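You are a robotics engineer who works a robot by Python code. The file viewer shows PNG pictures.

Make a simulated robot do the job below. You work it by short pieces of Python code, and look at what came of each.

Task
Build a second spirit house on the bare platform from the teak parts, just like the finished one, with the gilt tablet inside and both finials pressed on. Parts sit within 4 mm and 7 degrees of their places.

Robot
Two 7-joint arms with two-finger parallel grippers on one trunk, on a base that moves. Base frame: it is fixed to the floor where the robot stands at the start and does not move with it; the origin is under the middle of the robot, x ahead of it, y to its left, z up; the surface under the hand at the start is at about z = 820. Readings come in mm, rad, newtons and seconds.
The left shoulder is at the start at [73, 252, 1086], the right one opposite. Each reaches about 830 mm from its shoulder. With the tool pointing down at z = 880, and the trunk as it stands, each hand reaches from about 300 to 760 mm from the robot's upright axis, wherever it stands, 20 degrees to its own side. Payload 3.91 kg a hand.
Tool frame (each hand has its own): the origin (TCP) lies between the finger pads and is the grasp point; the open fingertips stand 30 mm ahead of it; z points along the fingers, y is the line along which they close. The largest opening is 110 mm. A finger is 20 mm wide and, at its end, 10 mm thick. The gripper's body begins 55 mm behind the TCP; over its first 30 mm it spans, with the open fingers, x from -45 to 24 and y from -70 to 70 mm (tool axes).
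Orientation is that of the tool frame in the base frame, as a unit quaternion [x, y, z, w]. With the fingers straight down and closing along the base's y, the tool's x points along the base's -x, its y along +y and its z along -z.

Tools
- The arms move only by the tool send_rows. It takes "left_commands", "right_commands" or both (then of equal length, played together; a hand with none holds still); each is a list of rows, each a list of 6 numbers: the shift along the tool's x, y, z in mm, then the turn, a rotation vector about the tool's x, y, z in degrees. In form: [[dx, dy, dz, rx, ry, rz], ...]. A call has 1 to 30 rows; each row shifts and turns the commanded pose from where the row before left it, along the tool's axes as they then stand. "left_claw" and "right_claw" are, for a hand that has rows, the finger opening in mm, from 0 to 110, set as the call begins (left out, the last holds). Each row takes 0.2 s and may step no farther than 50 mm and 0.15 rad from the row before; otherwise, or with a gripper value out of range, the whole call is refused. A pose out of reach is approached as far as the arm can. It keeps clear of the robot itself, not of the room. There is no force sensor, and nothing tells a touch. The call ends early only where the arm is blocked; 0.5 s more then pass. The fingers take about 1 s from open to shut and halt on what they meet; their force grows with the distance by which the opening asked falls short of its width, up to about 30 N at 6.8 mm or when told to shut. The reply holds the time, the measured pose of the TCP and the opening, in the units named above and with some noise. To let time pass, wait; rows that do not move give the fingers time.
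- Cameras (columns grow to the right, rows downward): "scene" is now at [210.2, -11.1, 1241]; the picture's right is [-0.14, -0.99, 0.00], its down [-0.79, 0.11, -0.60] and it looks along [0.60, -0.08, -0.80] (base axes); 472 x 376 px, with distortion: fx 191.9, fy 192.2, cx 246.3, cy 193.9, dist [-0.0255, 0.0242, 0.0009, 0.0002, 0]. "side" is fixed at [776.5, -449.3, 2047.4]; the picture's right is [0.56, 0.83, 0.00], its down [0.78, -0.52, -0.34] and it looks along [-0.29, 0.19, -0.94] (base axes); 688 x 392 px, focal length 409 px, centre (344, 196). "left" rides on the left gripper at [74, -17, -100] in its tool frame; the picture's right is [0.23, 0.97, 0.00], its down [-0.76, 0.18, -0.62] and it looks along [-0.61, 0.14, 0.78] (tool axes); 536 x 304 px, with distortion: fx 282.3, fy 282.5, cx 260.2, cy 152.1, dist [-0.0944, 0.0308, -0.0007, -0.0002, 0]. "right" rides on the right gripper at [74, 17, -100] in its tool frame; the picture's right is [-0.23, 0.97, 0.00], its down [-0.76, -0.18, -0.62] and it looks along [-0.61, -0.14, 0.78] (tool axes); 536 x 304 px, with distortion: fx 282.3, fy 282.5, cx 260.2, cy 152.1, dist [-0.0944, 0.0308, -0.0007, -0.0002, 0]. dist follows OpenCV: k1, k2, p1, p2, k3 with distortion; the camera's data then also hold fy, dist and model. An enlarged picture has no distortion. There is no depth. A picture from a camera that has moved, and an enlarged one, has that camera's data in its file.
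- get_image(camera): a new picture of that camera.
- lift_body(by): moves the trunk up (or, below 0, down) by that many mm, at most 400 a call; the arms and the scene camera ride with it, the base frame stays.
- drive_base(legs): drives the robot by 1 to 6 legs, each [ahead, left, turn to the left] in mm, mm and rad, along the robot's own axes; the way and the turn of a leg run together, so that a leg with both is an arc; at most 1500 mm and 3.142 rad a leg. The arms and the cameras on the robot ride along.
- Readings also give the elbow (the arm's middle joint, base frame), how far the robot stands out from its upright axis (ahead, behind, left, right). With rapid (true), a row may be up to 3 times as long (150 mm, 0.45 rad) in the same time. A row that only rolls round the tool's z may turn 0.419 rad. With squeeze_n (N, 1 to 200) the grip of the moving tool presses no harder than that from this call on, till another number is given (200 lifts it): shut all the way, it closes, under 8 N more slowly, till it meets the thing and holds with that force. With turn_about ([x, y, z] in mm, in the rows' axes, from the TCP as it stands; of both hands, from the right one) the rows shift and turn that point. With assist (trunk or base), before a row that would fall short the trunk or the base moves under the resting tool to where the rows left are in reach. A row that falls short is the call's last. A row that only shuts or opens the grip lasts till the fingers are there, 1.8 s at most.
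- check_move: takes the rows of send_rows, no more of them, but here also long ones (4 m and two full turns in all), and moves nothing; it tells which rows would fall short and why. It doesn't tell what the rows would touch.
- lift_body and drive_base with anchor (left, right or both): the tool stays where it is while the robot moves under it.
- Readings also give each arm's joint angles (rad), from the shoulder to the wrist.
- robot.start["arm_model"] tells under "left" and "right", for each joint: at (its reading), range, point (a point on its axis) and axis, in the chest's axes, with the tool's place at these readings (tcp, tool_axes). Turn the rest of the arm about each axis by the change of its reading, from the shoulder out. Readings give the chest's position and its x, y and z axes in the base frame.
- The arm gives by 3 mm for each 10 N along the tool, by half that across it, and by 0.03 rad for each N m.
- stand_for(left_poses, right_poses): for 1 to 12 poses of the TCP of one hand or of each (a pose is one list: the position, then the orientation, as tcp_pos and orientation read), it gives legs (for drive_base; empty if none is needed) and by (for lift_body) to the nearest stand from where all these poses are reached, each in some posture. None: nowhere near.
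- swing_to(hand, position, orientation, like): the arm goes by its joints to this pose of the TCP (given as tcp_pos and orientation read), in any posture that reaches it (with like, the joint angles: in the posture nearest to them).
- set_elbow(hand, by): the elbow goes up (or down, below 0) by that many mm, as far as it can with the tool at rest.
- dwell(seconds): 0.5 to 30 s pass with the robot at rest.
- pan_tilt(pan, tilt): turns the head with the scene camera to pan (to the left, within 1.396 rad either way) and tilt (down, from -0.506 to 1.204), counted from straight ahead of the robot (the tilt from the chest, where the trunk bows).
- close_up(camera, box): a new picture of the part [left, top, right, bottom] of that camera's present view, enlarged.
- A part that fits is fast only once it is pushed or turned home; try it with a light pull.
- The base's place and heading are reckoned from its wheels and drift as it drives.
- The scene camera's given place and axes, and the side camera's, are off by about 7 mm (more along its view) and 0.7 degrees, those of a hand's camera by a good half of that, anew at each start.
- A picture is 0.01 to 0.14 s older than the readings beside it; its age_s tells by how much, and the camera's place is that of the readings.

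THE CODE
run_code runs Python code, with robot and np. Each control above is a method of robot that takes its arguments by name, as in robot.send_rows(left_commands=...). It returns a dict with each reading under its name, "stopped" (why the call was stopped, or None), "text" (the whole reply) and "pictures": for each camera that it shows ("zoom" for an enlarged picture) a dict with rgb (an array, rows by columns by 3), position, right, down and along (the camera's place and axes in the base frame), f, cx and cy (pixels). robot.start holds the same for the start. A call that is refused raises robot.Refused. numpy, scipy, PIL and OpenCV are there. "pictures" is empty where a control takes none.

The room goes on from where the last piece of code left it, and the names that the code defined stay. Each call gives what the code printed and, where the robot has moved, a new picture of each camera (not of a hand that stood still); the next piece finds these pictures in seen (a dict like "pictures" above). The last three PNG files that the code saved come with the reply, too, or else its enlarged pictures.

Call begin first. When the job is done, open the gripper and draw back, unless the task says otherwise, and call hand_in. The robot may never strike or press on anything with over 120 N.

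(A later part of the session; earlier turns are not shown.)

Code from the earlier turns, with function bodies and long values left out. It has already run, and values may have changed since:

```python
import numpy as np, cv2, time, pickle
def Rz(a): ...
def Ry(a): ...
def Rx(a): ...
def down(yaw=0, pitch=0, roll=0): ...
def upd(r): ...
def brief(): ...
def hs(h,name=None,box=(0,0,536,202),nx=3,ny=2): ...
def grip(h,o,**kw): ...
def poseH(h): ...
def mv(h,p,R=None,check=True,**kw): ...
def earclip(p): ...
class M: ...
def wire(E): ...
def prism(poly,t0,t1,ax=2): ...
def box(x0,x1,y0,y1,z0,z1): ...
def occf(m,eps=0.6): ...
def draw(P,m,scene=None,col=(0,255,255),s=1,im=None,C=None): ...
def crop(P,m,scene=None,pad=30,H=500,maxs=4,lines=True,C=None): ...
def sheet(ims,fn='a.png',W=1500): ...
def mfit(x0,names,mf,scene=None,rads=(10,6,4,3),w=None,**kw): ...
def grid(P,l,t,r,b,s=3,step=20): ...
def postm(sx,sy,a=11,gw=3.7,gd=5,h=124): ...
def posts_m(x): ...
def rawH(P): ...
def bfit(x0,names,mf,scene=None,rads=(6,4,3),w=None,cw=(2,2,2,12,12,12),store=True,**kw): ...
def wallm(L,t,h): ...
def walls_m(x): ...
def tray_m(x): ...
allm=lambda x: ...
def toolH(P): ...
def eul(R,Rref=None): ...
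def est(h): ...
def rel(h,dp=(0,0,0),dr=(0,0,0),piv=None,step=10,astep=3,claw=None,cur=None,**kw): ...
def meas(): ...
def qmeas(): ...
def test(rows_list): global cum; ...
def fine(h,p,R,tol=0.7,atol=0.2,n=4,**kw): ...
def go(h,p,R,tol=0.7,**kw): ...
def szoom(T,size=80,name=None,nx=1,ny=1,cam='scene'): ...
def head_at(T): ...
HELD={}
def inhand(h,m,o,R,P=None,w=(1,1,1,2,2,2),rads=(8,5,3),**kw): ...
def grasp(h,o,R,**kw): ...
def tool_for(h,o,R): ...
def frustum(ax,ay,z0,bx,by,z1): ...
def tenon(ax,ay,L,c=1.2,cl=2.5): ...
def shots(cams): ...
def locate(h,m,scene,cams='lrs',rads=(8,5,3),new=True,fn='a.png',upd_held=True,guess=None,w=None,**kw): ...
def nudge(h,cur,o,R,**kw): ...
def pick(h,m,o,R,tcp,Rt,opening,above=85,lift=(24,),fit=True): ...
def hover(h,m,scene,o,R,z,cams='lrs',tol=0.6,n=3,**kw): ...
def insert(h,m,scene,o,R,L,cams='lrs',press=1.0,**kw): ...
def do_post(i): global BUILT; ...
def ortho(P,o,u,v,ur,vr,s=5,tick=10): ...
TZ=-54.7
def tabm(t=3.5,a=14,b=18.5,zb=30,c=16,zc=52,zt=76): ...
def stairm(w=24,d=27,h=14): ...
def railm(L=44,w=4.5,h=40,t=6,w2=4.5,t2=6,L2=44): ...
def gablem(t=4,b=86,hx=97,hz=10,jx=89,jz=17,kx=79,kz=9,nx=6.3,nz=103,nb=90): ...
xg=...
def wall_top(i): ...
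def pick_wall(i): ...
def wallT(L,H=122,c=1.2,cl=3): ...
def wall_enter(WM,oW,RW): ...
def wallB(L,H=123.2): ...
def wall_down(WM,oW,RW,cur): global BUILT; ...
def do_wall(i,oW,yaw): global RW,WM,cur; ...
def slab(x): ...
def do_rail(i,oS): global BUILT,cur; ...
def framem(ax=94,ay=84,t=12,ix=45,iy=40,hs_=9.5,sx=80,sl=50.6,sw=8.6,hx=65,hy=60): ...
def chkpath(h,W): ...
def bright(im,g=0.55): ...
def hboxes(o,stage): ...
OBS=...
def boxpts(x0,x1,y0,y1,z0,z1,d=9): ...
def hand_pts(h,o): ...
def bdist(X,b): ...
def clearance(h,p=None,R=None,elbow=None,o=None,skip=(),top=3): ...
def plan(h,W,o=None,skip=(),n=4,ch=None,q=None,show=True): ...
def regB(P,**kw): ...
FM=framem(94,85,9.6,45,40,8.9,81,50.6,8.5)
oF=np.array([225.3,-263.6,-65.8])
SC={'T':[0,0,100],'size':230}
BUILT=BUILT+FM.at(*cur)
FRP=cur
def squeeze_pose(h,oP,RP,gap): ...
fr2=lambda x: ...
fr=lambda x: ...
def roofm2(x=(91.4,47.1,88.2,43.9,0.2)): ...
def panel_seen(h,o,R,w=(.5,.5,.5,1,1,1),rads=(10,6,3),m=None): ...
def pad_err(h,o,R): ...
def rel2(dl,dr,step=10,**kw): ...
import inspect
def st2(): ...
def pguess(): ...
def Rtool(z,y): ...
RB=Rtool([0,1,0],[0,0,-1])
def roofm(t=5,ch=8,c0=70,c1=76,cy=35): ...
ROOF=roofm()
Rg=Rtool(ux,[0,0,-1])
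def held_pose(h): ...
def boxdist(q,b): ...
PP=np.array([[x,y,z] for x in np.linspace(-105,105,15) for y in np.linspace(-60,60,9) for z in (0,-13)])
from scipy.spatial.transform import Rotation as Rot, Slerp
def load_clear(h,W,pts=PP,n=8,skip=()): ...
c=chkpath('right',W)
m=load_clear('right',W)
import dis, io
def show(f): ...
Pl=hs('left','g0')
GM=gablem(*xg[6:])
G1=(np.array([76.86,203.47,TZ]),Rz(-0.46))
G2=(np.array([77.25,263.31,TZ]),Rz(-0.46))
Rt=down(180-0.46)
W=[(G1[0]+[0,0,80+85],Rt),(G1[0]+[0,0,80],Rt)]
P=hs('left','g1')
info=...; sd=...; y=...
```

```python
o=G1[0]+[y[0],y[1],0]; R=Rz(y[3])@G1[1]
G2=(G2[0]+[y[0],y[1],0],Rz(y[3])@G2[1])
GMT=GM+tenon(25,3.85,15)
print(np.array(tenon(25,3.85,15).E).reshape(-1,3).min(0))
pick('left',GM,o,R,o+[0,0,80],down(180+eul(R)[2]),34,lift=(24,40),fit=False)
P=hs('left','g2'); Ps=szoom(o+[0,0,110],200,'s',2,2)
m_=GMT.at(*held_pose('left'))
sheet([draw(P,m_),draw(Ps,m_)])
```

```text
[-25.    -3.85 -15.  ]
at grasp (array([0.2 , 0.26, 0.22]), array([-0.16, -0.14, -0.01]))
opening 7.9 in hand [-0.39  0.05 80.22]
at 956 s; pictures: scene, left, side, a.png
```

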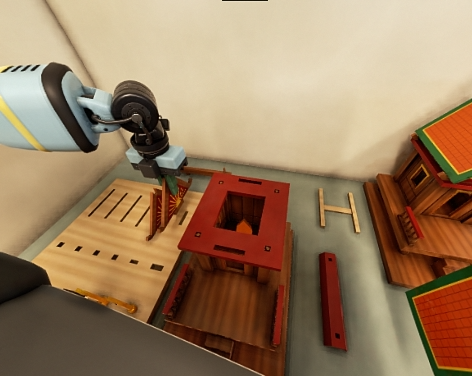

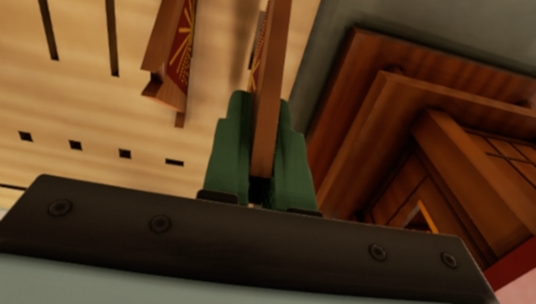

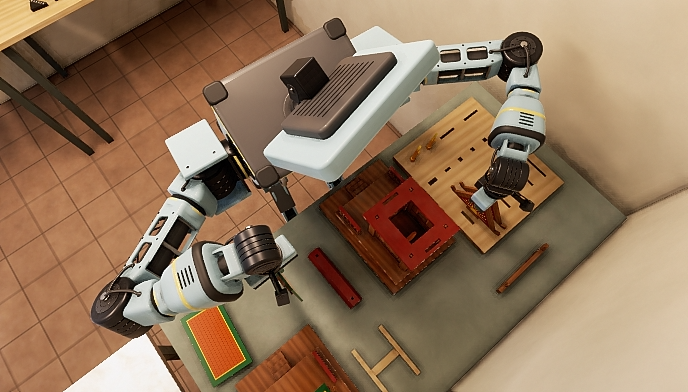

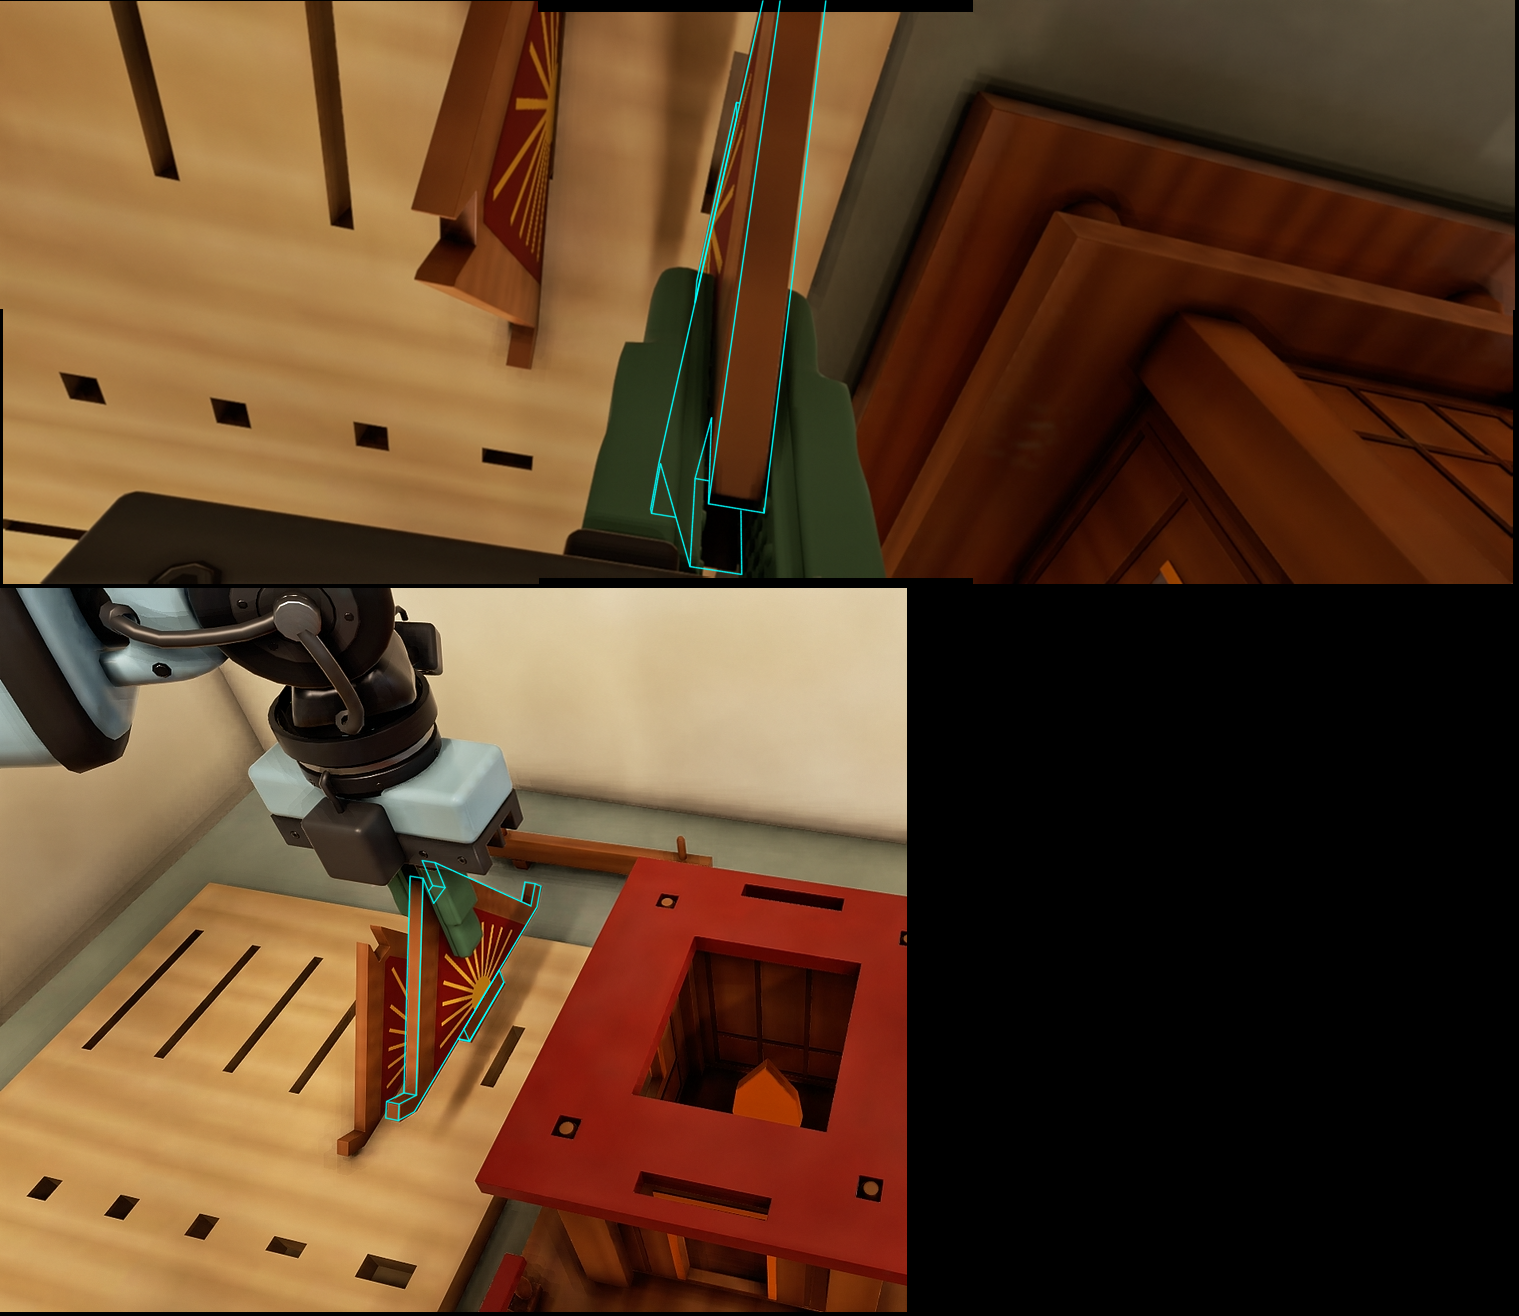

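```python
E=np.array(FM.E).reshape(-1,3); print(np.unique(E[:,0].round(1)),np.unique(E[:,1].round(1)),np.unique(E[:,2].round(1)),FRP)
GP=np.array([[x,0,z] for x,z in [(-97,10),(97,10),(-86,0),(86,0),(-25,-15),(25,-15),(0,-15),(-55,0),(55,0),(0,110)]])
oR=np.array([81-0.1,-0.36,135.2]); RG=Rz(90)
pT,BT=tool_for('left',oR+[0,0,45],RG); print(pT,eul(BT,down(270)))
p0,R0=poseH('left')
W=[(np.array([p0[0],p0[1],pT[2]]),R0),(np.array([pT[0],110,pT[2]]),BT),(pT,BT)]
plan('left',W,o=8); c=chkpath('left',W); print(c); m=load_clear('left',W,pts=GP,skip=('gables',))
assert m>20 and 'every row' in str(c)
for p_,R_ in W: mv('left',p_,R_,step=20,astep=6)
SC.update(T=[81,0,175],size=130)
cur=hover('left',GMT,BUILT,oR,RG,21,cams='ls',n=1)
```

```text
[-94.  -85.2 -76.8 -69.4 -60.6 -45.   45.   60.6  69.4  76.8  85.2  94. ] [-85.  -64.4 -55.6 -40.  -25.3  25.3  40.   55.6  64.4  85. ] [0.  9.6] (array([ -0.1 ,  -0.36, 125.3 ]), array([[ 1.,  0., -0.],
       [-0.,  1., -0.],
       [ 0.,  0.,  1.]]))
[ 80.63  -0.17 260.42] [ 0.14 -0.15 -0.01]
[ 76.51 204.16 260.42] ikerr 0.0 q [ 2.59  1.01 -1.75  1.81 -1.19  1.81  0.91] [(45, 'finger', 'gables'), (68, 'body', 'mine'), (97, 'finger', 'mine')]
[ 80.63 110.   260.42] ikerr 0.0 q [ 2.7   0.75 -1.91  1.78 -1.06  1.63  2.62] [(97, 'finger', 'mine'), (142, 'forearm', 'wall'), (174, 'finger', 'gables')]
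[ 80.63  -0.17 260.42] ikerr 0.0 q [ 2.65  0.47 -1.87  1.65 -1.01  1.56  2.76] [(94, 'finger', 'mine'), (179, 'body', 'mine'), (204, 'finger', 'gables')]
every row is in reach
  load [ 76.51 204.16 260.42] (70, 'tray', 0.12)
  load [ 80.63 110.   260.42] (30, 'mine', 1.0)
  load [ 80.63  -0.17 260.42] (30, 'mine', 1.0)
   in-hand change [-0.69 -0.28  0.69] [-0.03 -0.13  0.14]
   part [ 81.85  -0.06 155.29] rot [-0.4   0.16 89.9 ] sd 0.06 [(491, 0.41, 0.83), (577, 0.38, 0.82)]
at 969 s; pictures: scene, left, side, a.png
```

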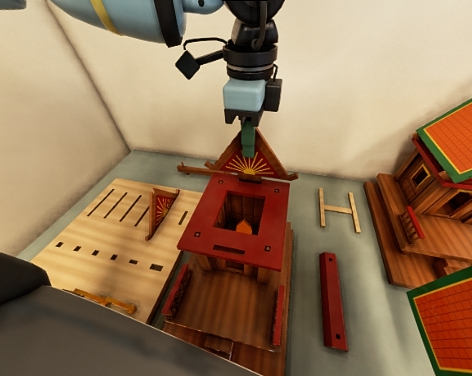

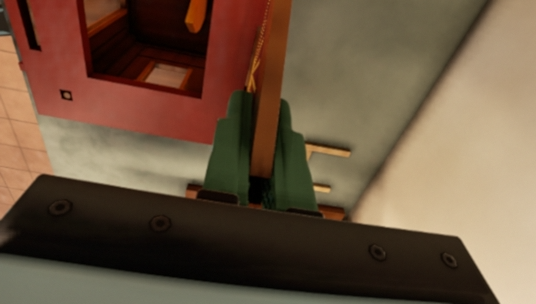

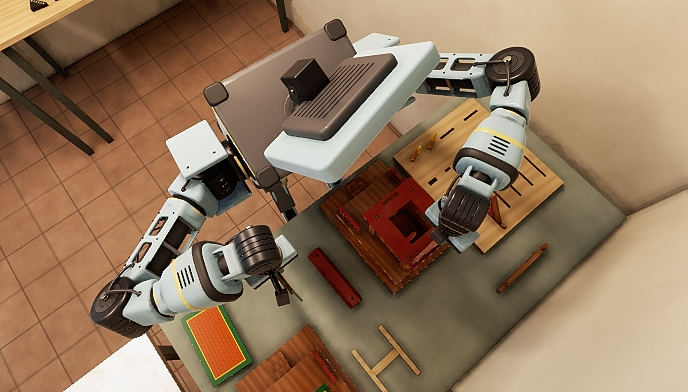

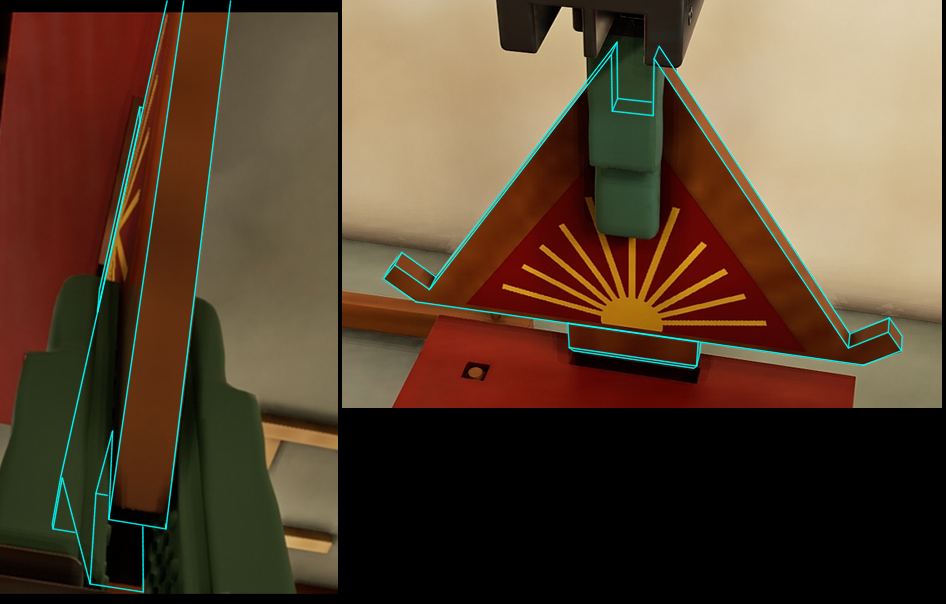

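```python
cur=insert('left',GMT,BUILT,oR,RG,15,cams='ls',press=1.0)
print(cur[0],eul(cur[1],RG))
```

```text
in-hand change [-0.41  0.17  0.58] [-0.04  0.01 -0.08]
   part [ 81.69  -0.86 152.91] rot [-0.31 -0.   90.56] sd 0.06 [(493, 0.44, 0.76), (559, 0.29, 0.86)]
   in-hand change [ 0.16 -0.07 -0.28] [ 0.01 -0.04  0.01]
   part [ 81.08  -0.08 153.82] rot [ 0.27  0.32 89.96] sd 0.06 [(492, 0.44, 0.83), (571, 0.31, 0.82)]
   in-hand change [ 0.07 -0.14  0.08] [0.09 0.16 0.07]
   part [ 80.57  -0.26 144.74] rot [ 0.2  -0.25 89.79] sd 0.07 [(481, 0.46, 0.74), (500, 0.37, 0.85)]
   in-hand change [-0.22  0.03  0.27] [-0.   -0.01  0.03]
   part [ 80.58  -0.3  135.79] rot [-0.09 -0.17 89.84] sd 0.08 [(468, 0.49, 0.74), (488, 0.42, 0.82)]
[ 80.58  -0.3  135.79] [ 0.05 -0.17 -0.16]
at 977 s; pictures: scene, left, side, a.png
```

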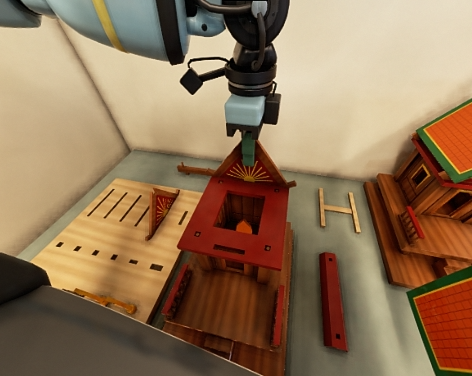

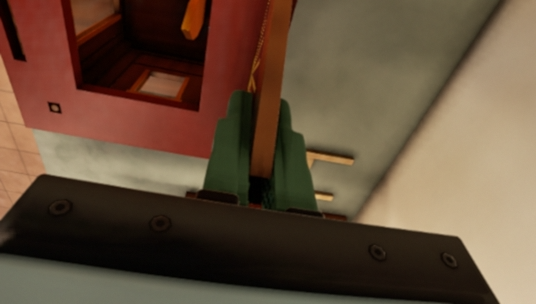

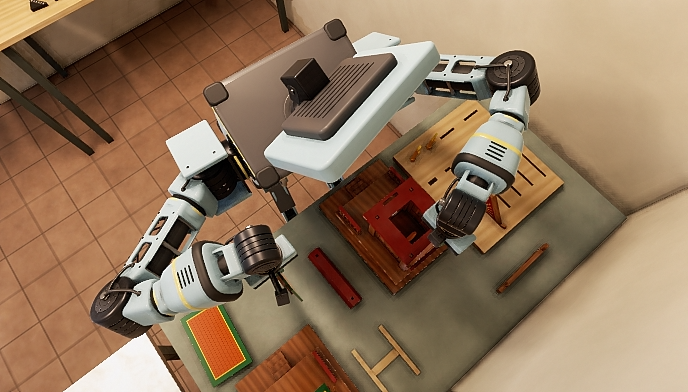

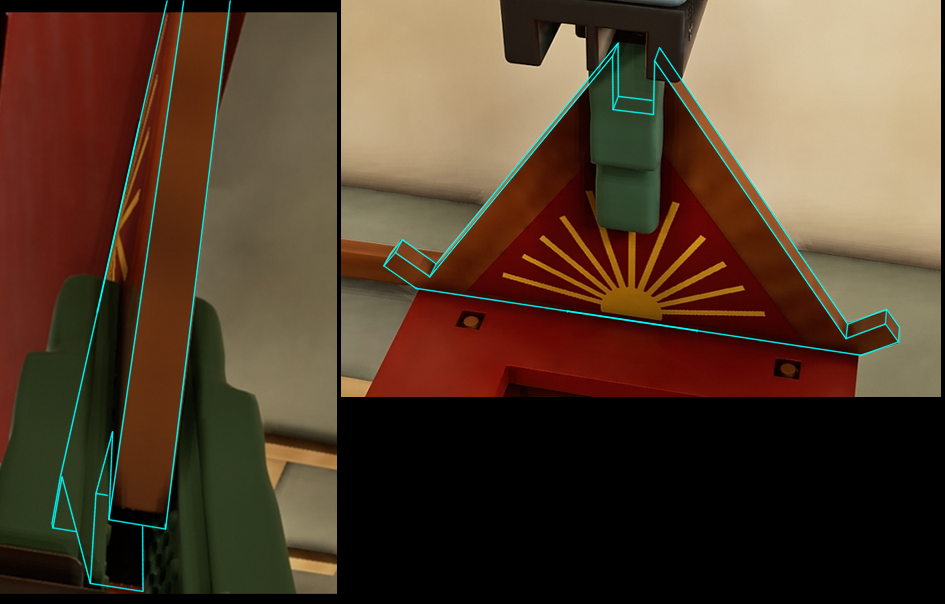

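```python
rel('left',[0,0,-1.2],step=1.2); grip('left',34); upd(robot.dwell(seconds=0.5))
rel('left',[0,0,75],step=12)
cur=locate(None,GM,BUILT,cams='ls',guess=(oR,RG))
GR=cur
```

```text
part [ 80.63  -0.22 135.72] rot [ 0.18  0.14 89.96] sd 0.07 [(496, 0.29, 0.9), (510, 0.38, 0.84)]
at 980 s; pictures: scene, left, side, a.png
```

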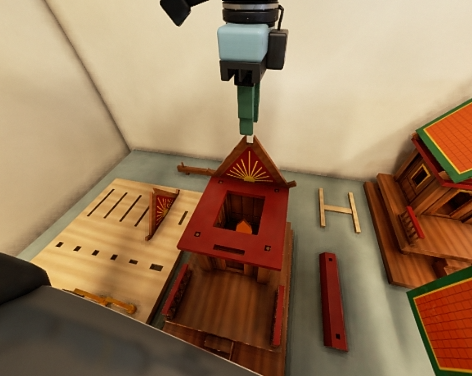

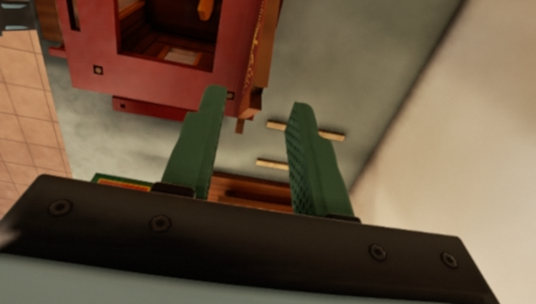

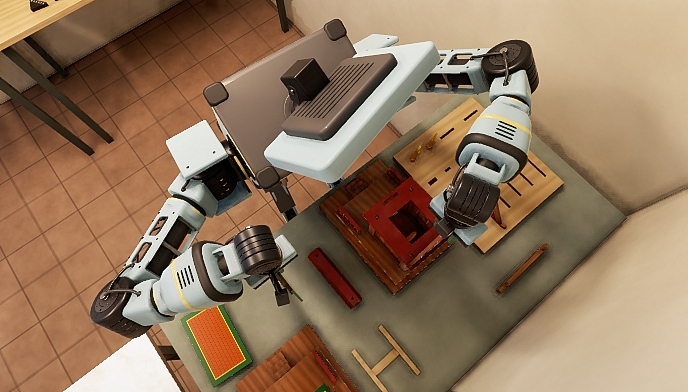

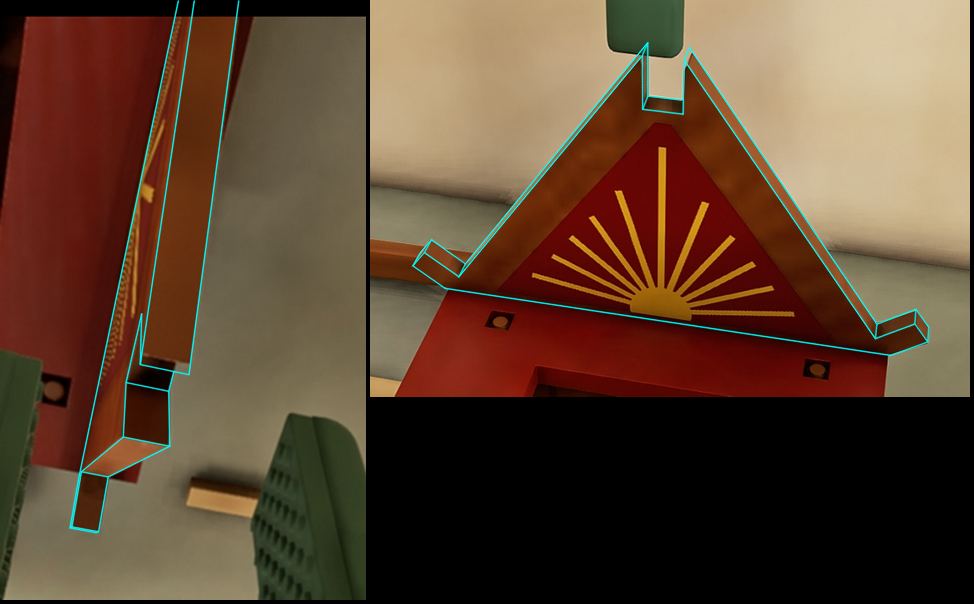

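```python
BUILT0=BUILT
BUILT=BUILT+GM.at(*GR)
def gboxes(x):
    return [np.array([x-4,x+4,-w,w,135,z],float) for w,z in [(98,153),(72,175),(56,197),(41,219),(25,246)]]
OBS['g_rear']=gboxes(81)
OBS['gables']=[np.array([-22.,175,259,268,-55,56])]
Rt=down(180+eul(G2[1])[2])
W=[(np.array([78,160,290.]),down(225)),(G2[0]+[0,0,165],Rt)]
plan('left',W,o=34); c=chkpath('left',W); print(c); assert 'every row' in str(c)
mv('left',*W[0],step=25,astep=6); go('left',*W[1],claw=34,tol=1.0)
P=hs('left','g1')
y,info,sd=mfit(np.zeros(4),[P],lambda y:GM.at(G2[0]+y[:3],Rz(y[3])@G2[1]),rads=(8,5,3),w=(.3,.3,1,1)); print(y,info)
assert np.abs(y).max()<2
o=G2[0]+[y[0],y[1],0]; R=Rz(y[3])@G2[1]
pick('left',GM,o,R,o+[0,0,80],down(180+eul(R)[2]),34,lift=(24,40),fit=False)
del OBS['gables']
oF=np.array([-81-0.1,-0.36,135.4])
pT,BT=tool_for('left',oF+[0,0,45],RG)
p0,R0=poseH('left')
W=[(np.array([40,p0[1],pT[2]]),R0),(np.array([-50,200,pT[2]]),Rz(45)@R0),(np.array([pT[0],110,pT[2]]),BT),(pT,BT)]
plan('left',W,o=8); c=chkpath('left',W); print(c); m=load_clear('left',W,pts=GP)
assert m>20 and 'every row' in str(c)
for p_,R_ in W: mv('left',p_,R_,step=20,astep=6)
SC.update(T=[-81,0,170],size=130)
cur=hover('left',GMT,BUILT,oF,RG,21,cams='ls',n=1)
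```

```text
[ 78. 160. 290.] ikerr 243.7 q [ 2.96  0.66 -2.56  1.39 -0.35  1.61  2.99] [(17, 'finger', 'g_rear'), (100, 'body', 'g_rear'), (125, 'finger', 'mine')]
[ 76.6 262.7 110.3] ikerr 210.2 q [ 2.78  1.05 -2.56  1.66 -0.83  1.34  2.99] [(27, 'finger', 'gables'), (84, 'body', 'g_rear'), (86, 'finger', 'g_rear')]
left hand would fall short: row 1, 2, 3, 4, 5, 6 (row 1: joint 1, 7 at its end (1 is at the shoulder); short by 6.0 mm and 0.087 rad; another posture of the arm reaches the last pose; with assist the robot looks for a place from which the rows are in reach)
Traceback (most recent call last):
  File "code126", line 9, in <module>
    plan('left',W,o=34); c=chkpath('left',W); print(c); assert 'every row' in str(c)
                                                               ^^^^^^^^^^^^^^^^^^^^^
AssertionError
at 980 s; pictures: scene, side
```

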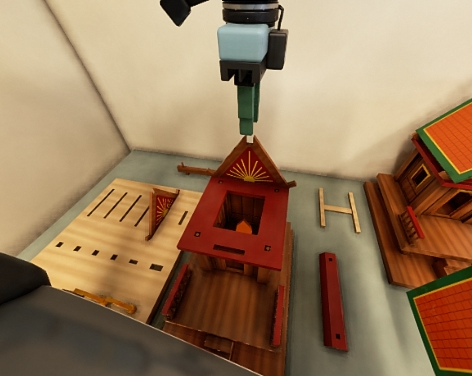

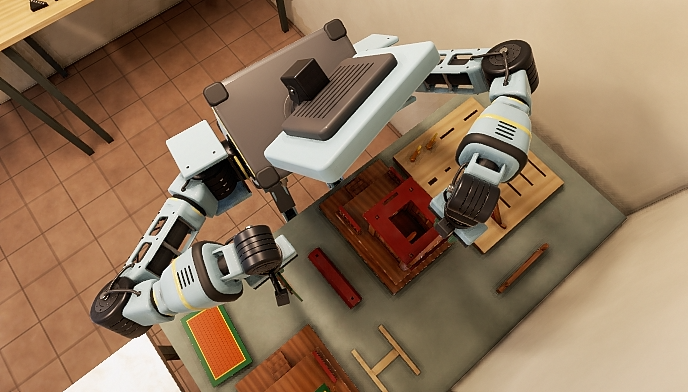

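```python
brief()
print([j['range'] for j in robot.start['arm_model']['left']['joints']] if 'joints' in robot.start['arm_model']['left'] else robot.start['arm_model']['left'].keys())
print(poseH('left'),down(225),down(270))
sheet([Pl['rgb']],W=300)
```

```text
left [ 696.8 -132.1 1189.2] z [ 0.  0. -1.] y [1.   0.09 0.  ] open 34.0 q [ 2.71  0.45 -1.86  1.59 -0.96  1.61  2.72] elb [526.3, 122.4, 1349.1]
right [ 551.4 -489.9 1135.7] z [ 0.01  0.01 -1.  ] y [ 0.09 -1.   -0.01] open 5.2 q [ 2.26  1.   -1.21  2.28 -1.07  1.89  1.29] elb [471.8, -767.8, 1214.5]
base [222.7, -248.0, -0.002] chest [262.4, -248.0, 1161.5] [0.9053, -0.0026, -0.4249] trunk [-415.0, 99.0]
dict_keys(['at', 'range', 'point', 'axis', 'slides', 'tcp', 'tool_axes'])
(array([ 79.77,   1.42, 291.84]), array([[ 0.,  1.,  0.],
       [ 1., -0.,  0.],
       [ 0.,  0., -1.]])) [[-0.71 -0.7  -0.  ]
 [-0.7   0.71  0.  ]
 [ 0.    0.   -1.  ]] [[-0.01 -1.   -0.  ]
 [-1.    0.01 -0.  ]
 [ 0.    0.   -1.  ]]
at 980 s; pictures: a.png
```

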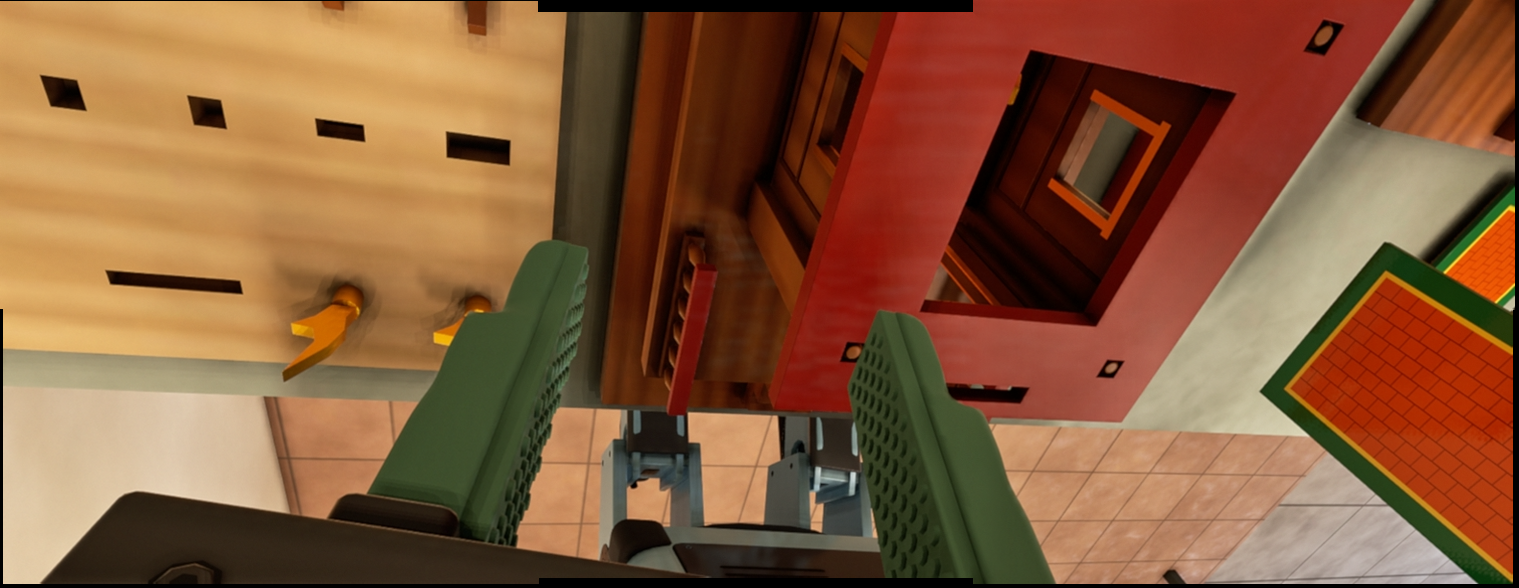

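```python
import types, builtins
def gl(code):
    s={i.argval for i in dis.get_instructions(code) if i.opname in('LOAD_GLOBAL','LOAD_NAME')}
    for c_ in code.co_consts:
        if isinstance(c_,types.CodeType): s|=gl(c_)
    return s
use={}
for k_,v_ in list(globals().items()):
    fs=[v_] if isinstance(v_,types.FunctionType) else ([x for x in vars(v_).values() if isinstance(x,types.FunctionType)] if v_ is M else [])
    for f_ in fs:
        if f_.__globals__ is globals():
            for n_ in gl(f_.__code__):
                if n_ in globals() and not isinstance(globals()[n_],(types.FunctionType,types.ModuleType,type)): use.setdefault(n_,[]).append(k_)
for n_,v_ in sorted(use.items()): print(n_,v_[:8])
show(down)
R0=np.diag([-1.,1,-1]); print(down(0),down(270))
sheet([Pl['rgb']],W=300)
```

```text
AM ['fk', 'ik']
BUILT ['do_post', 'wall_enter', 'wall_down', 'do_rail', 'regB']
CAL ['camH', 'refit_HF', 'toolH', 'inhand']
CH ['cf']
FL_ ['res']
FR_ ['res']
G ['reg']
HELD ['grasp', 'tool_for', 'locate', 'pick', 'pick_wall', 'do_wall', 'do_rail', 'held_pose']
HF ['hires', 'h2b', 'b2h', 'hR', 'camH', 'poseH', 'refit_HF', 'est']
I3 ['do_post', 'do_rail']
LOG ['send']
MNT ['lookpose', 'prep', 'tcpC', 'toolC', 'toolpose']
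OBS ['clearance', 'load_clear']
OP ['squeeze_pose']
PH ['do_post']
PICS ['snap', 'hc', 'fit_fingers', 'triH', 'onH', '_hires0', 'refit_HF', 'draw']
POST ['do_post']
POSTT ['do_post']
PS ['posts_m']
PT ['do_post']
R0 ['down']
RFM ['roofm', 'panel_seen']
RM ['do_rail']
RMT ['do_rail']
RP ['fr']
RT ['do_rail']
RW ['do_wall']
SC ['shots']
ST ['upd', 'pose', 'chest', 'ik', 'brief', 'send', 'snap', 'wall_gap']
TH ['squeeze_pose']
TN ['toolpose']
WALL ['wall_gap']
WL ['pick_wall', 'do_wall']
WM ['do_wall']
WT ['wall_top']
allC ['res']
allv ['res']
c ['handeye']
cum ['test']
cur ['do_wall', 'do_rail']
m0 ['test']
oP ['fr']
robot ['zoom', 'send', 'chk', 'snap', 'nominal_mount', 'settle', '_hires0', 'szoom']
views ['camf']
yaw ['handeye']
## down (yaw=0, pitch=0, roll=0)
Rz + NULL yaw C1 Ry + NULL pitch unary_neg C1 @ Rx + NULL roll C1 @ R0 @ return_va
[[-1.  0.  0.]
 [ 0.  1.  0.]
 [ 0.  0. -1.]] [[ 0.  1.  0.]
 [ 1. -0.  0.]
 [ 0.  0. -1.]]
at 980 s; pictures: a.png
```

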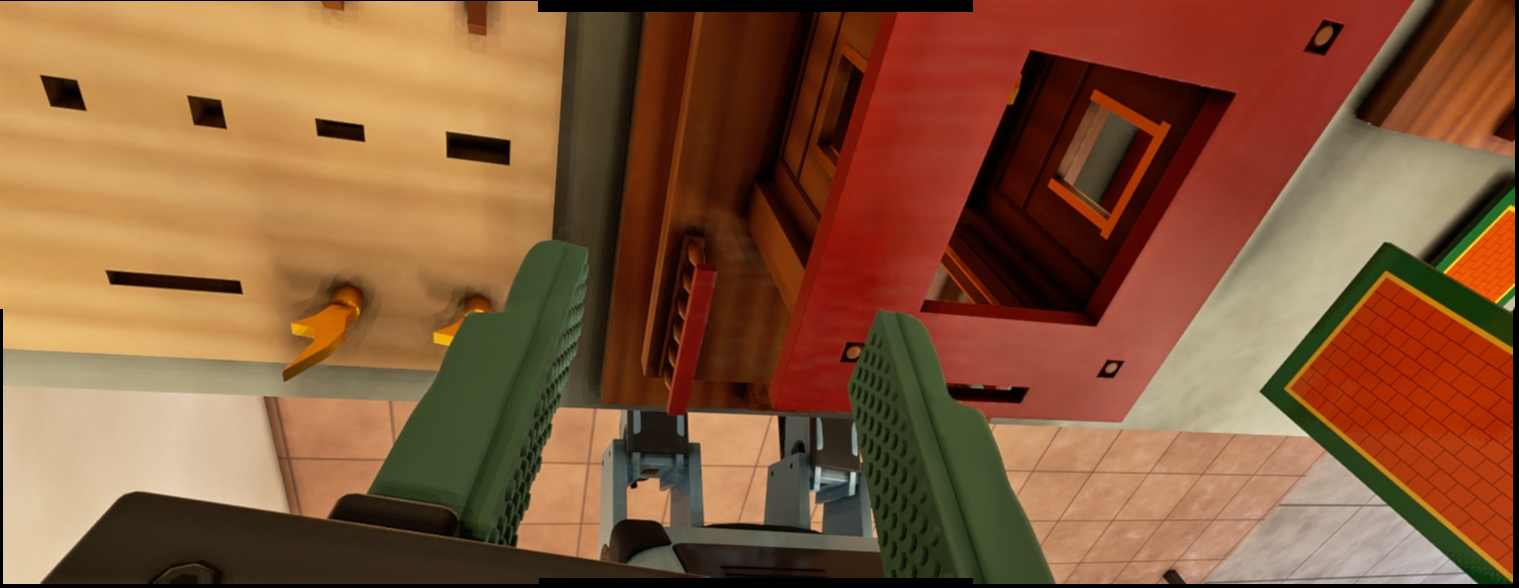

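```python
def down(yaw=0,pitch=0,roll=0): return Rz(yaw)@Ry(-pitch)@Rx(roll)@np.diag([-1.,1,-1])
def route(h,W,o=None,pts=None,mn=20,skip=(),step=20,astep=6,move=True):
    plan(h,W,o=o,skip=skip); c=chkpath(h,W)
    if 'every row' not in str(c): raise RuntimeError(str(c))
    if pts is not None:
        m=load_clear(h,W,pts=pts,skip=skip)
        if m<mn: raise RuntimeError('load too near')
    if move:
        for p_,R_ in W: mv(h,p_,R_,step=step,astep=astep)
Rt=down(180+eul(G2[1])[2])
route('left',[(np.array([78,160,295.]),down(225)),(np.array([78,240,220.]),Rt),(G2[0]+[0,0,165],Rt)],o=34,step=25)
fine('left',G2[0]+[0,0,165],Rt,tol=1.0)
P=hs('left','g1')
y,info,sd=mfit(np.zeros(4),[P],lambda y:GM.at(G2[0]+y[:3],Rz(y[3])@G2[1]),rads=(8,5,3),w=(.3,.3,1,1)); print(y,info)
assert np.abs(y).max()<2
o=G2[0]+[y[0],y[1],0]; R=Rz(y[3])@G2[1]
pick('left',GM,o,R,o+[0,0,80],down(180+eul(R)[2]),34,lift=(24,40),fit=False)
del OBS['gables']
oF=np.array([-81-0.1,-0.36,135.4])
pT,BT=tool_for('left',oF+[0,0,45],RG)
pa,Ra=poseH('left')
route('left',[(np.array([40,pa[1],pT[2]]),Ra),(np.array([-40,200,pT[2]]),Rz(45)@Ra),(np.array([pT[0],110,pT[2]]),BT),(pT,BT)],o=8,pts=GP)
SC.update(T=[-81,0,170],size=130)
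cur=hover('left',GMT,BUILT,oF,RG,21,cams='ls',n=1)
```

```text
[ 78. 160. 295.] ikerr 0.0 q [ 2.69  0.86 -1.78  1.73 -1.09  1.8   1.76] [(19, 'finger', 'g_rear'), (102, 'body', 'g_rear'), (127, 'finger', 'mine')]
[ 78. 240. 220.] ikerr 0.0 q [ 2.56  1.11 -1.79  1.86 -1.26  1.77  0.84] [(104, 'finger', 'g_rear'), (107, 'forearm', 'wall'), (109, 'body', 'g_rear')]
[ 76.6 262.7 110.3] ikerr 0.0 q [ 2.39  1.22 -1.89  1.95 -1.44  1.56  0.8 ] [(27, 'finger', 'gables'), (88, 'forearm', 'wall'), (90, 'body', 'g_rear')]
[0.49 0.54 0.26 0.05] [(116, 0.22, 0.86)]
at grasp (array([-0.01, -0.34, -0.37]), array([0.08, 0.24, 0.03]))
opening 7.8 in hand [ 0.34 -0.23 79.63]
[ 40.   263.31 260.03] ikerr 0.0 q [ 2.61  1.2  -1.7   1.91 -1.21  1.91  0.86] [(86, 'forearm', 'wall'), (97, 'body', 'g_rear'), (116, 'body', 'mine')]
[-40.   200.   260.03] ikerr 0.0 q [ 2.74  1.18 -1.72  2.21 -1.02  1.83  1.96] [(89, 'forearm', 'wall'), (137, 'finger', 'mine'), (148, 'body', 'g_rear')]
[-80.76 110.   260.03] ikerr 0.0 q [ 2.87  0.93 -1.8   2.31 -0.88  1.6   2.99] [(96, 'finger', 'mine'), (101, 'forearm', 'wall'), (115, 'body', 'g_rear')]
[-80.76  -0.37 260.03] ikerr 9.0 q [ 2.96  0.53 -1.92  2.14 -0.75  1.35  2.99] [(94, 'finger', 'mine'), (108, 'body', 'g_rear'), (136, 'finger', 'g_rear')]
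Traceback (most recent call last):
  File "code129", line 22, in <module>
    route('left',[(np.array([40,pa[1],pT[2]]),Ra),(np.array([-40,200,pT[2]]),Rz(45)@Ra),(np.array([pT[0],110,pT[2]]),BT),(pT,BT)],o=8,pts=GP)
    ~~~~~^^^^^^^^^^^^^^^^^^^^^^^^^^^^^^^^^^^^^^^^^^^^^^^^^^^^^^^^^^^^^^^^^^^^^^^^^^^^^^^^^^^^^^^^^^^^^^^^^^^^^^^^^^^^^^^^^^^^^^^^^^^^^^^^^^^^
  File "code129", line 4, in route
    if 'every row' not in str(c): raise RuntimeError(str(c))
                                  ^^^^^^^^^^^^^^^^^^^^^^^^^^
RuntimeError: left hand would fall short: row 6 (row 6: joint 1, 7 at its end (1 is at the shoulder); short by 62.0 mm and 0.017 rad; another posture of the arm reaches the last pose; with assist the robot looks for a place from which the rows are in reach)
at 997 s; pictures: scene, left, side, 4674_zoom.png, 4675_zoom.png, 4676_zoom.png
```

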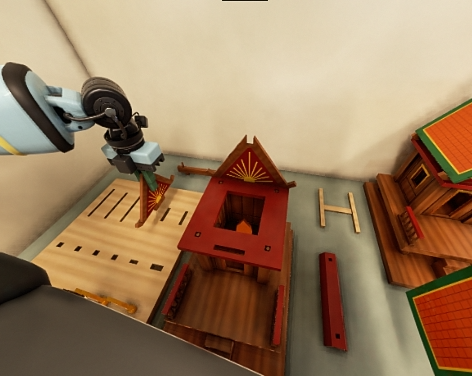

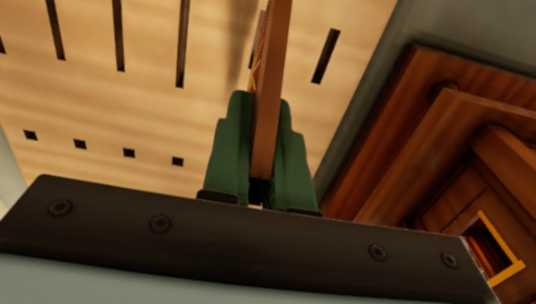

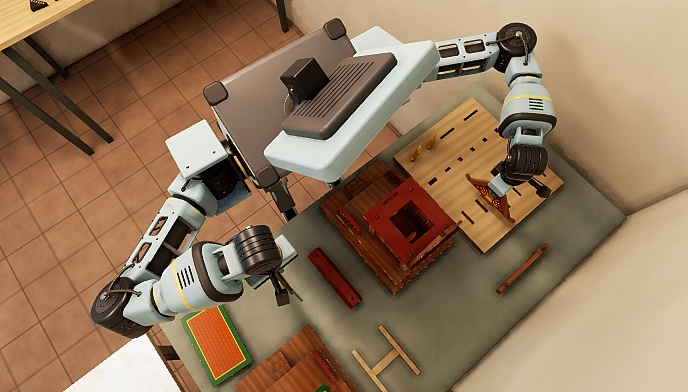

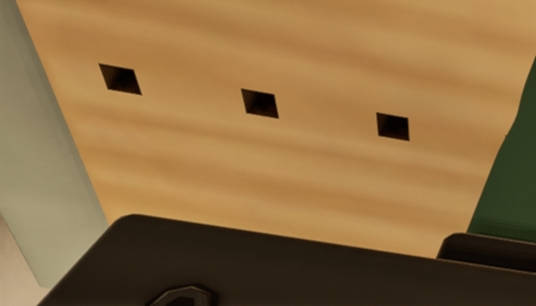

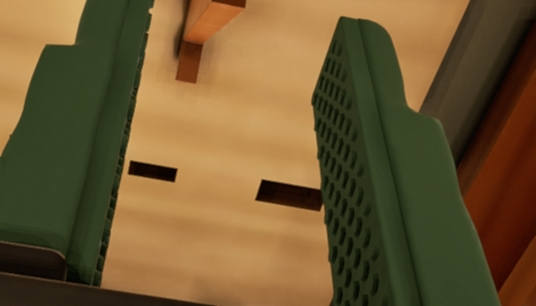

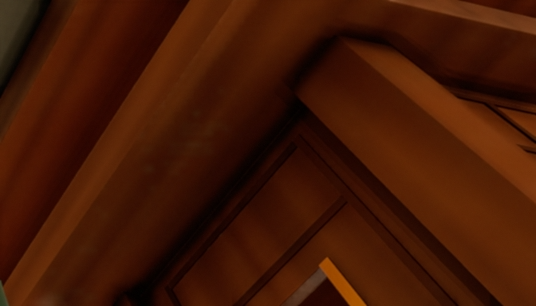

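```python
RG2=Rz(-90)
pT,BT=tool_for('left',oF+[0,0,45],RG2)
pa,Ra=poseH('left')
route('left',[(np.array([40,pa[1],pT[2]]),Ra),(np.array([-30,200,pT[2]]),Rz(-45)@Ra),(np.array([pT[0]+10,110,pT[2]]),BT),(pT,BT)],o=8,pts=GP)
brief()
SC.update(T=[-81,0,170],size=130)
cur=hover('left',GMT,BUILT,oF,RG2,21,cams='ls',n=1)
```

```text
[ 40.   263.31 260.03] ikerr 0.0 q [ 2.61  1.2  -1.7   1.91 -1.21  1.91  0.86] [(86, 'forearm', 'wall'), (97, 'body', 'g_rear'), (116, 'body', 'mine')]
[-30.   200.   260.03] ikerr 0.0 q [ 2.61  1.17 -1.59  2.18 -1.06  1.87  0.39] [(90, 'forearm', 'wall'), (137, 'finger', 'mine'), (143, 'camera', 'g_rear')]
[-71.44 110.   260.03] ikerr 0.0 q [ 2.56  0.93 -1.47  2.28 -0.96  1.76 -0.05] [(96, 'finger', 'mine'), (104, 'forearm', 'wall'), (118, 'body', 'g_rear')]
[-81.44  -0.35 260.03] ikerr 0.0 q [ 2.57  0.57 -1.49  2.16 -0.96  1.62  0.16] [(94, 'finger', 'mine'), (105, 'body', 'g_rear'), (133, 'finger', 'g_rear')]
  load [ 40.   263.31 260.03] (73, 'tray', 0.12)
  load [-30.   200.   260.03] (63, 'g_rear', 1.0)
  load [-71.44 110.   260.03] (30, 'mine', 1.0)
  load [-81.44  -0.35 260.03] (29, 'mine', 0.12)
left [ 538.5 -148.5 1156.8] z [ 0.  0. -1.] y [-0.99 -0.1  -0.  ] open 7.8 q [ 2.6   0.57 -1.51  2.15 -0.95  1.61  0.14] elb [523.8, 156.9, 1320.2]
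right [ 551.6 -490.  1135.7] z [ 0.01  0.01 -1.  ] y [ 0.09 -1.   -0.01] open 5.2 q [ 2.26  1.   -1.21  2.28 -1.07  1.89  1.29] elb [471.6, -767.8, 1213.5]
base [222.7, -248.0, -0.002] chest [261.6, -248.7, 1160.7] [0.9048, -0.0026, -0.4258] trunk [-415.0, 99.0]
   in-hand change [-0.95  0.57  0.58] [-0.08  0.27  0.08]
   part [-80.8   -0.64 156.11] rot [  0.29  -0.13 -89.85] sd 0.08 [(674, 0.5, 0.73), (749, 0.46, 0.77)]
at 1009 s; pictures: scene, left, side, a.png
```

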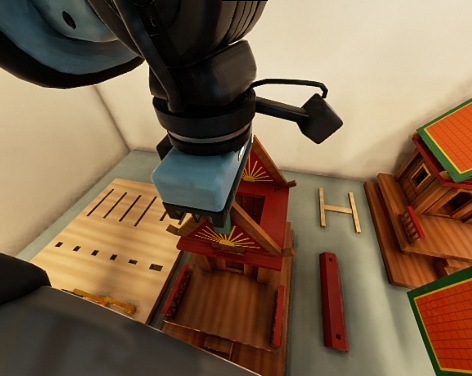

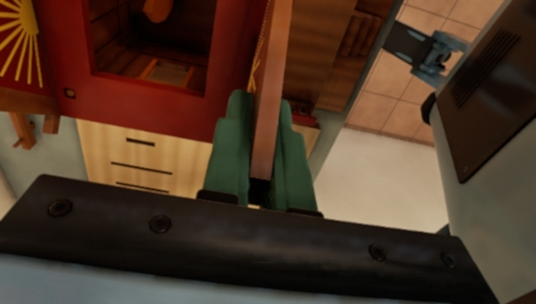

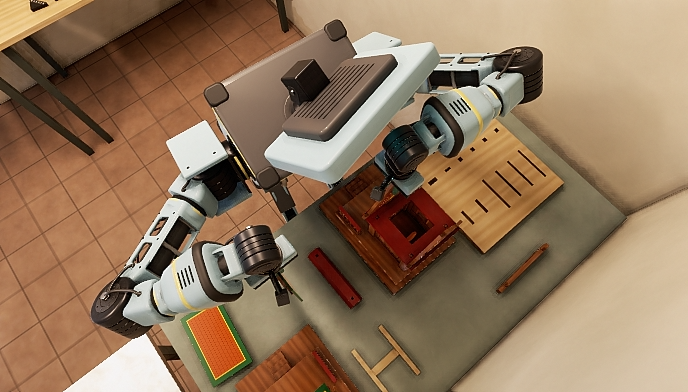

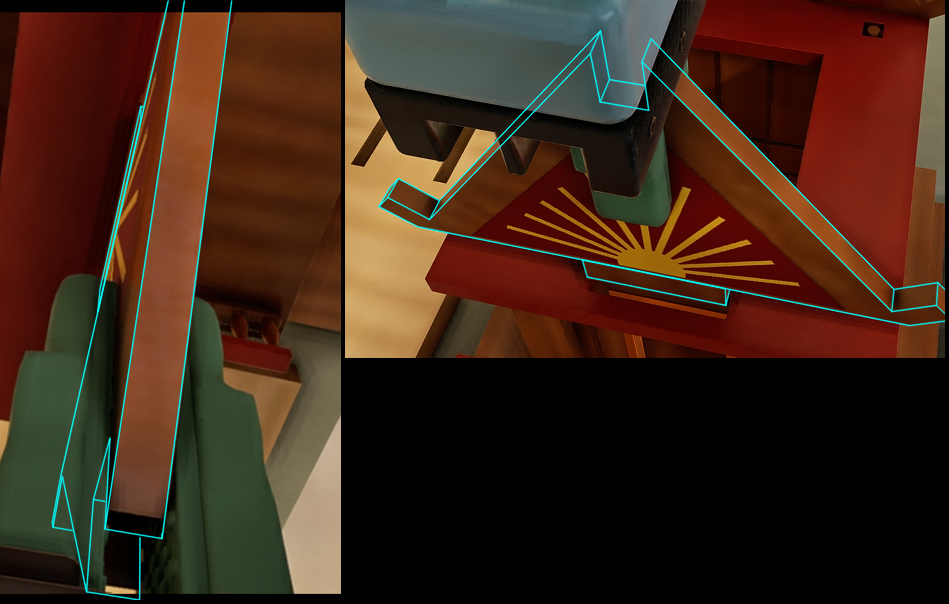

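```python
cur=insert('left',GMT,BUILT,oF,RG2,15,cams='ls',press=1.2)
print(cur[0],eul(cur[1],RG2))
rel('left',[0,0,-1.0],step=1.2); grip('left',34); upd(robot.dwell(seconds=0.5))
rel('left',[0,0,75],step=12)
route('left',[(np.array([-20,130,300.]),down(150))],o=34)
cur=locate(None,GM,BUILT,cams='ls',guess=(oF,RG2))
GF=cur
```

```text
in-hand change [ 0.06 -0.03 -0.16] [-0.    0.06  0.06]
   part [-80.55  -1.53 154.94] rot [  0.53   0.36 -89.93] sd 0.08 [(669, 0.52, 0.73), (758, 0.47, 0.77)]
   in-hand change [0.08 0.03 0.08] [ 0.01 -0.06 -0.11]
   part [-80.47  -0.91 153.88] rot [  0.13  -0.38 -89.83] sd 0.08 [(673, 0.47, 0.76), (753, 0.48, 0.78)]
   in-hand change [-0.11  0.02 -0.01] [-0.02  0.06  0.04]
   part [-81.25   0.18 153.99] rot [ -0.39  -0.05 -90.35] sd 0.08 [(668, 0.47, 0.77), (773, 0.49, 0.76)]
   in-hand change [ 0.2  -0.31 -0.19] [ 0.17 -0.15  0.  ]
   part [-80.99  -0.1  144.71] rot [  0.56   0.12 -89.84] sd 0.08 [(657, 0.53, 0.73), (745, 0.51, 0.71)]
   in-hand change [-0.08 -0.01  0.59] [ 0.07 -0.05 -0.03]
   part [-81.11   0.14 135.44] rot [  0.23   0.24 -89.79] sd 0.1 [(668, 0.55, 0.77), (753, 0.58, 0.69)]
[-81.11   0.14 135.44] [0.3  0.01 0.2 ]
[-20. 130. 300.] ikerr 0.0 q [ 2.76  0.92 -1.69  2.05 -0.94  1.78  0.74] [(111, 'finger', 'g_rear'), (119, 'body', 'g_rear'), (125, 'finger', 'mine')]
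   part [-81.17   0.   135.45] rot [  0.11   0.1  -89.8 ] sd 0.07 [(568, 0.55, 0.7), (902, 0.46, 0.75)]
at 1020 s; pictures: scene, left, side, a.png
```

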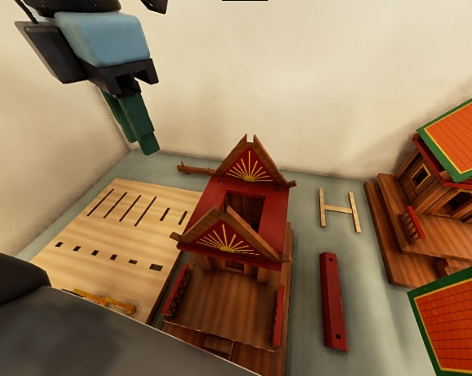

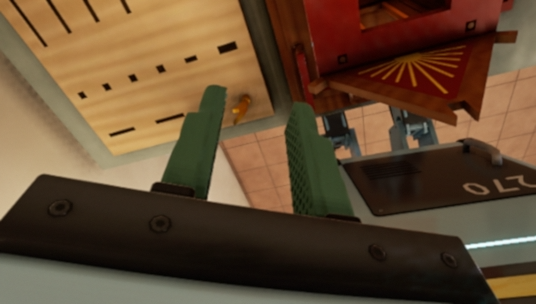

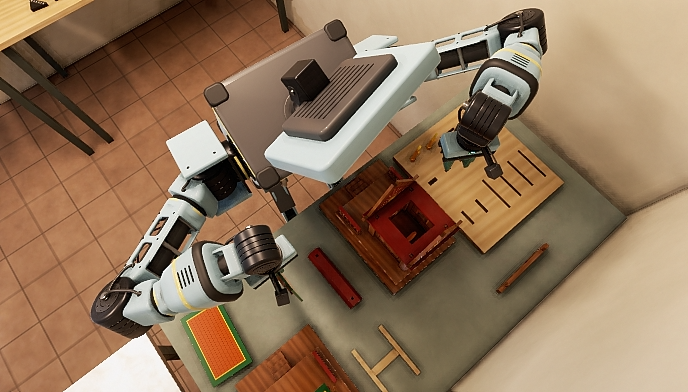

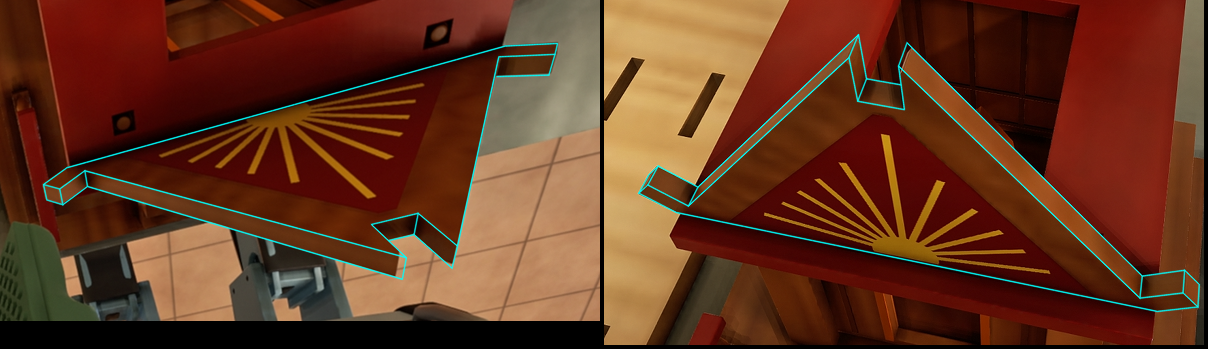

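```python
BUILT=BUILT+GM.at(*GF); OBS['g_front']=gboxes(-81)
OBS['beam']=[np.array([280.,304,108,328,-77,-25])]
route('left',[(np.array([120,220,220.]),down(90)),(np.array([215,218,60.]),down(15,0))],o=60)
grip('left',90)
Pb1=hs('left','b1')
route('left',[(np.array([270,200,80.]),down(90))],o=90)
Pb2=hs('left','b2')
sheet([bright(Pb1['rgb'],0.7),bright(Pb2['rgb'],0.7)])
```

```text
[120. 220. 220.] ikerr 0.0 q [ 2.44  0.99 -1.7   1.69 -1.3   1.78 -0.75] [(102, 'finger', 'g_rear'), (107, 'camera', 'g_rear'), (108, 'finger', 'g_front')]
[215. 218.  60.] ikerr 0.0 q [ 2.11  0.81 -1.75  1.35 -1.48  1.48 -2.26] [(60, 'camera', 'g_rear'), (71, 'finger', 'beam'), (73, 'camera', 'mine')]
[270. 200.  80.] ikerr 0.0 q [ 2.06  0.6  -1.67  0.98 -1.49  1.55 -1.1 ] [(47, 'body', 'wall'), (59, 'finger', 'wall'), (61, 'finger', 'beam')]
at 1031 s; pictures: scene, left, side, a.png
```

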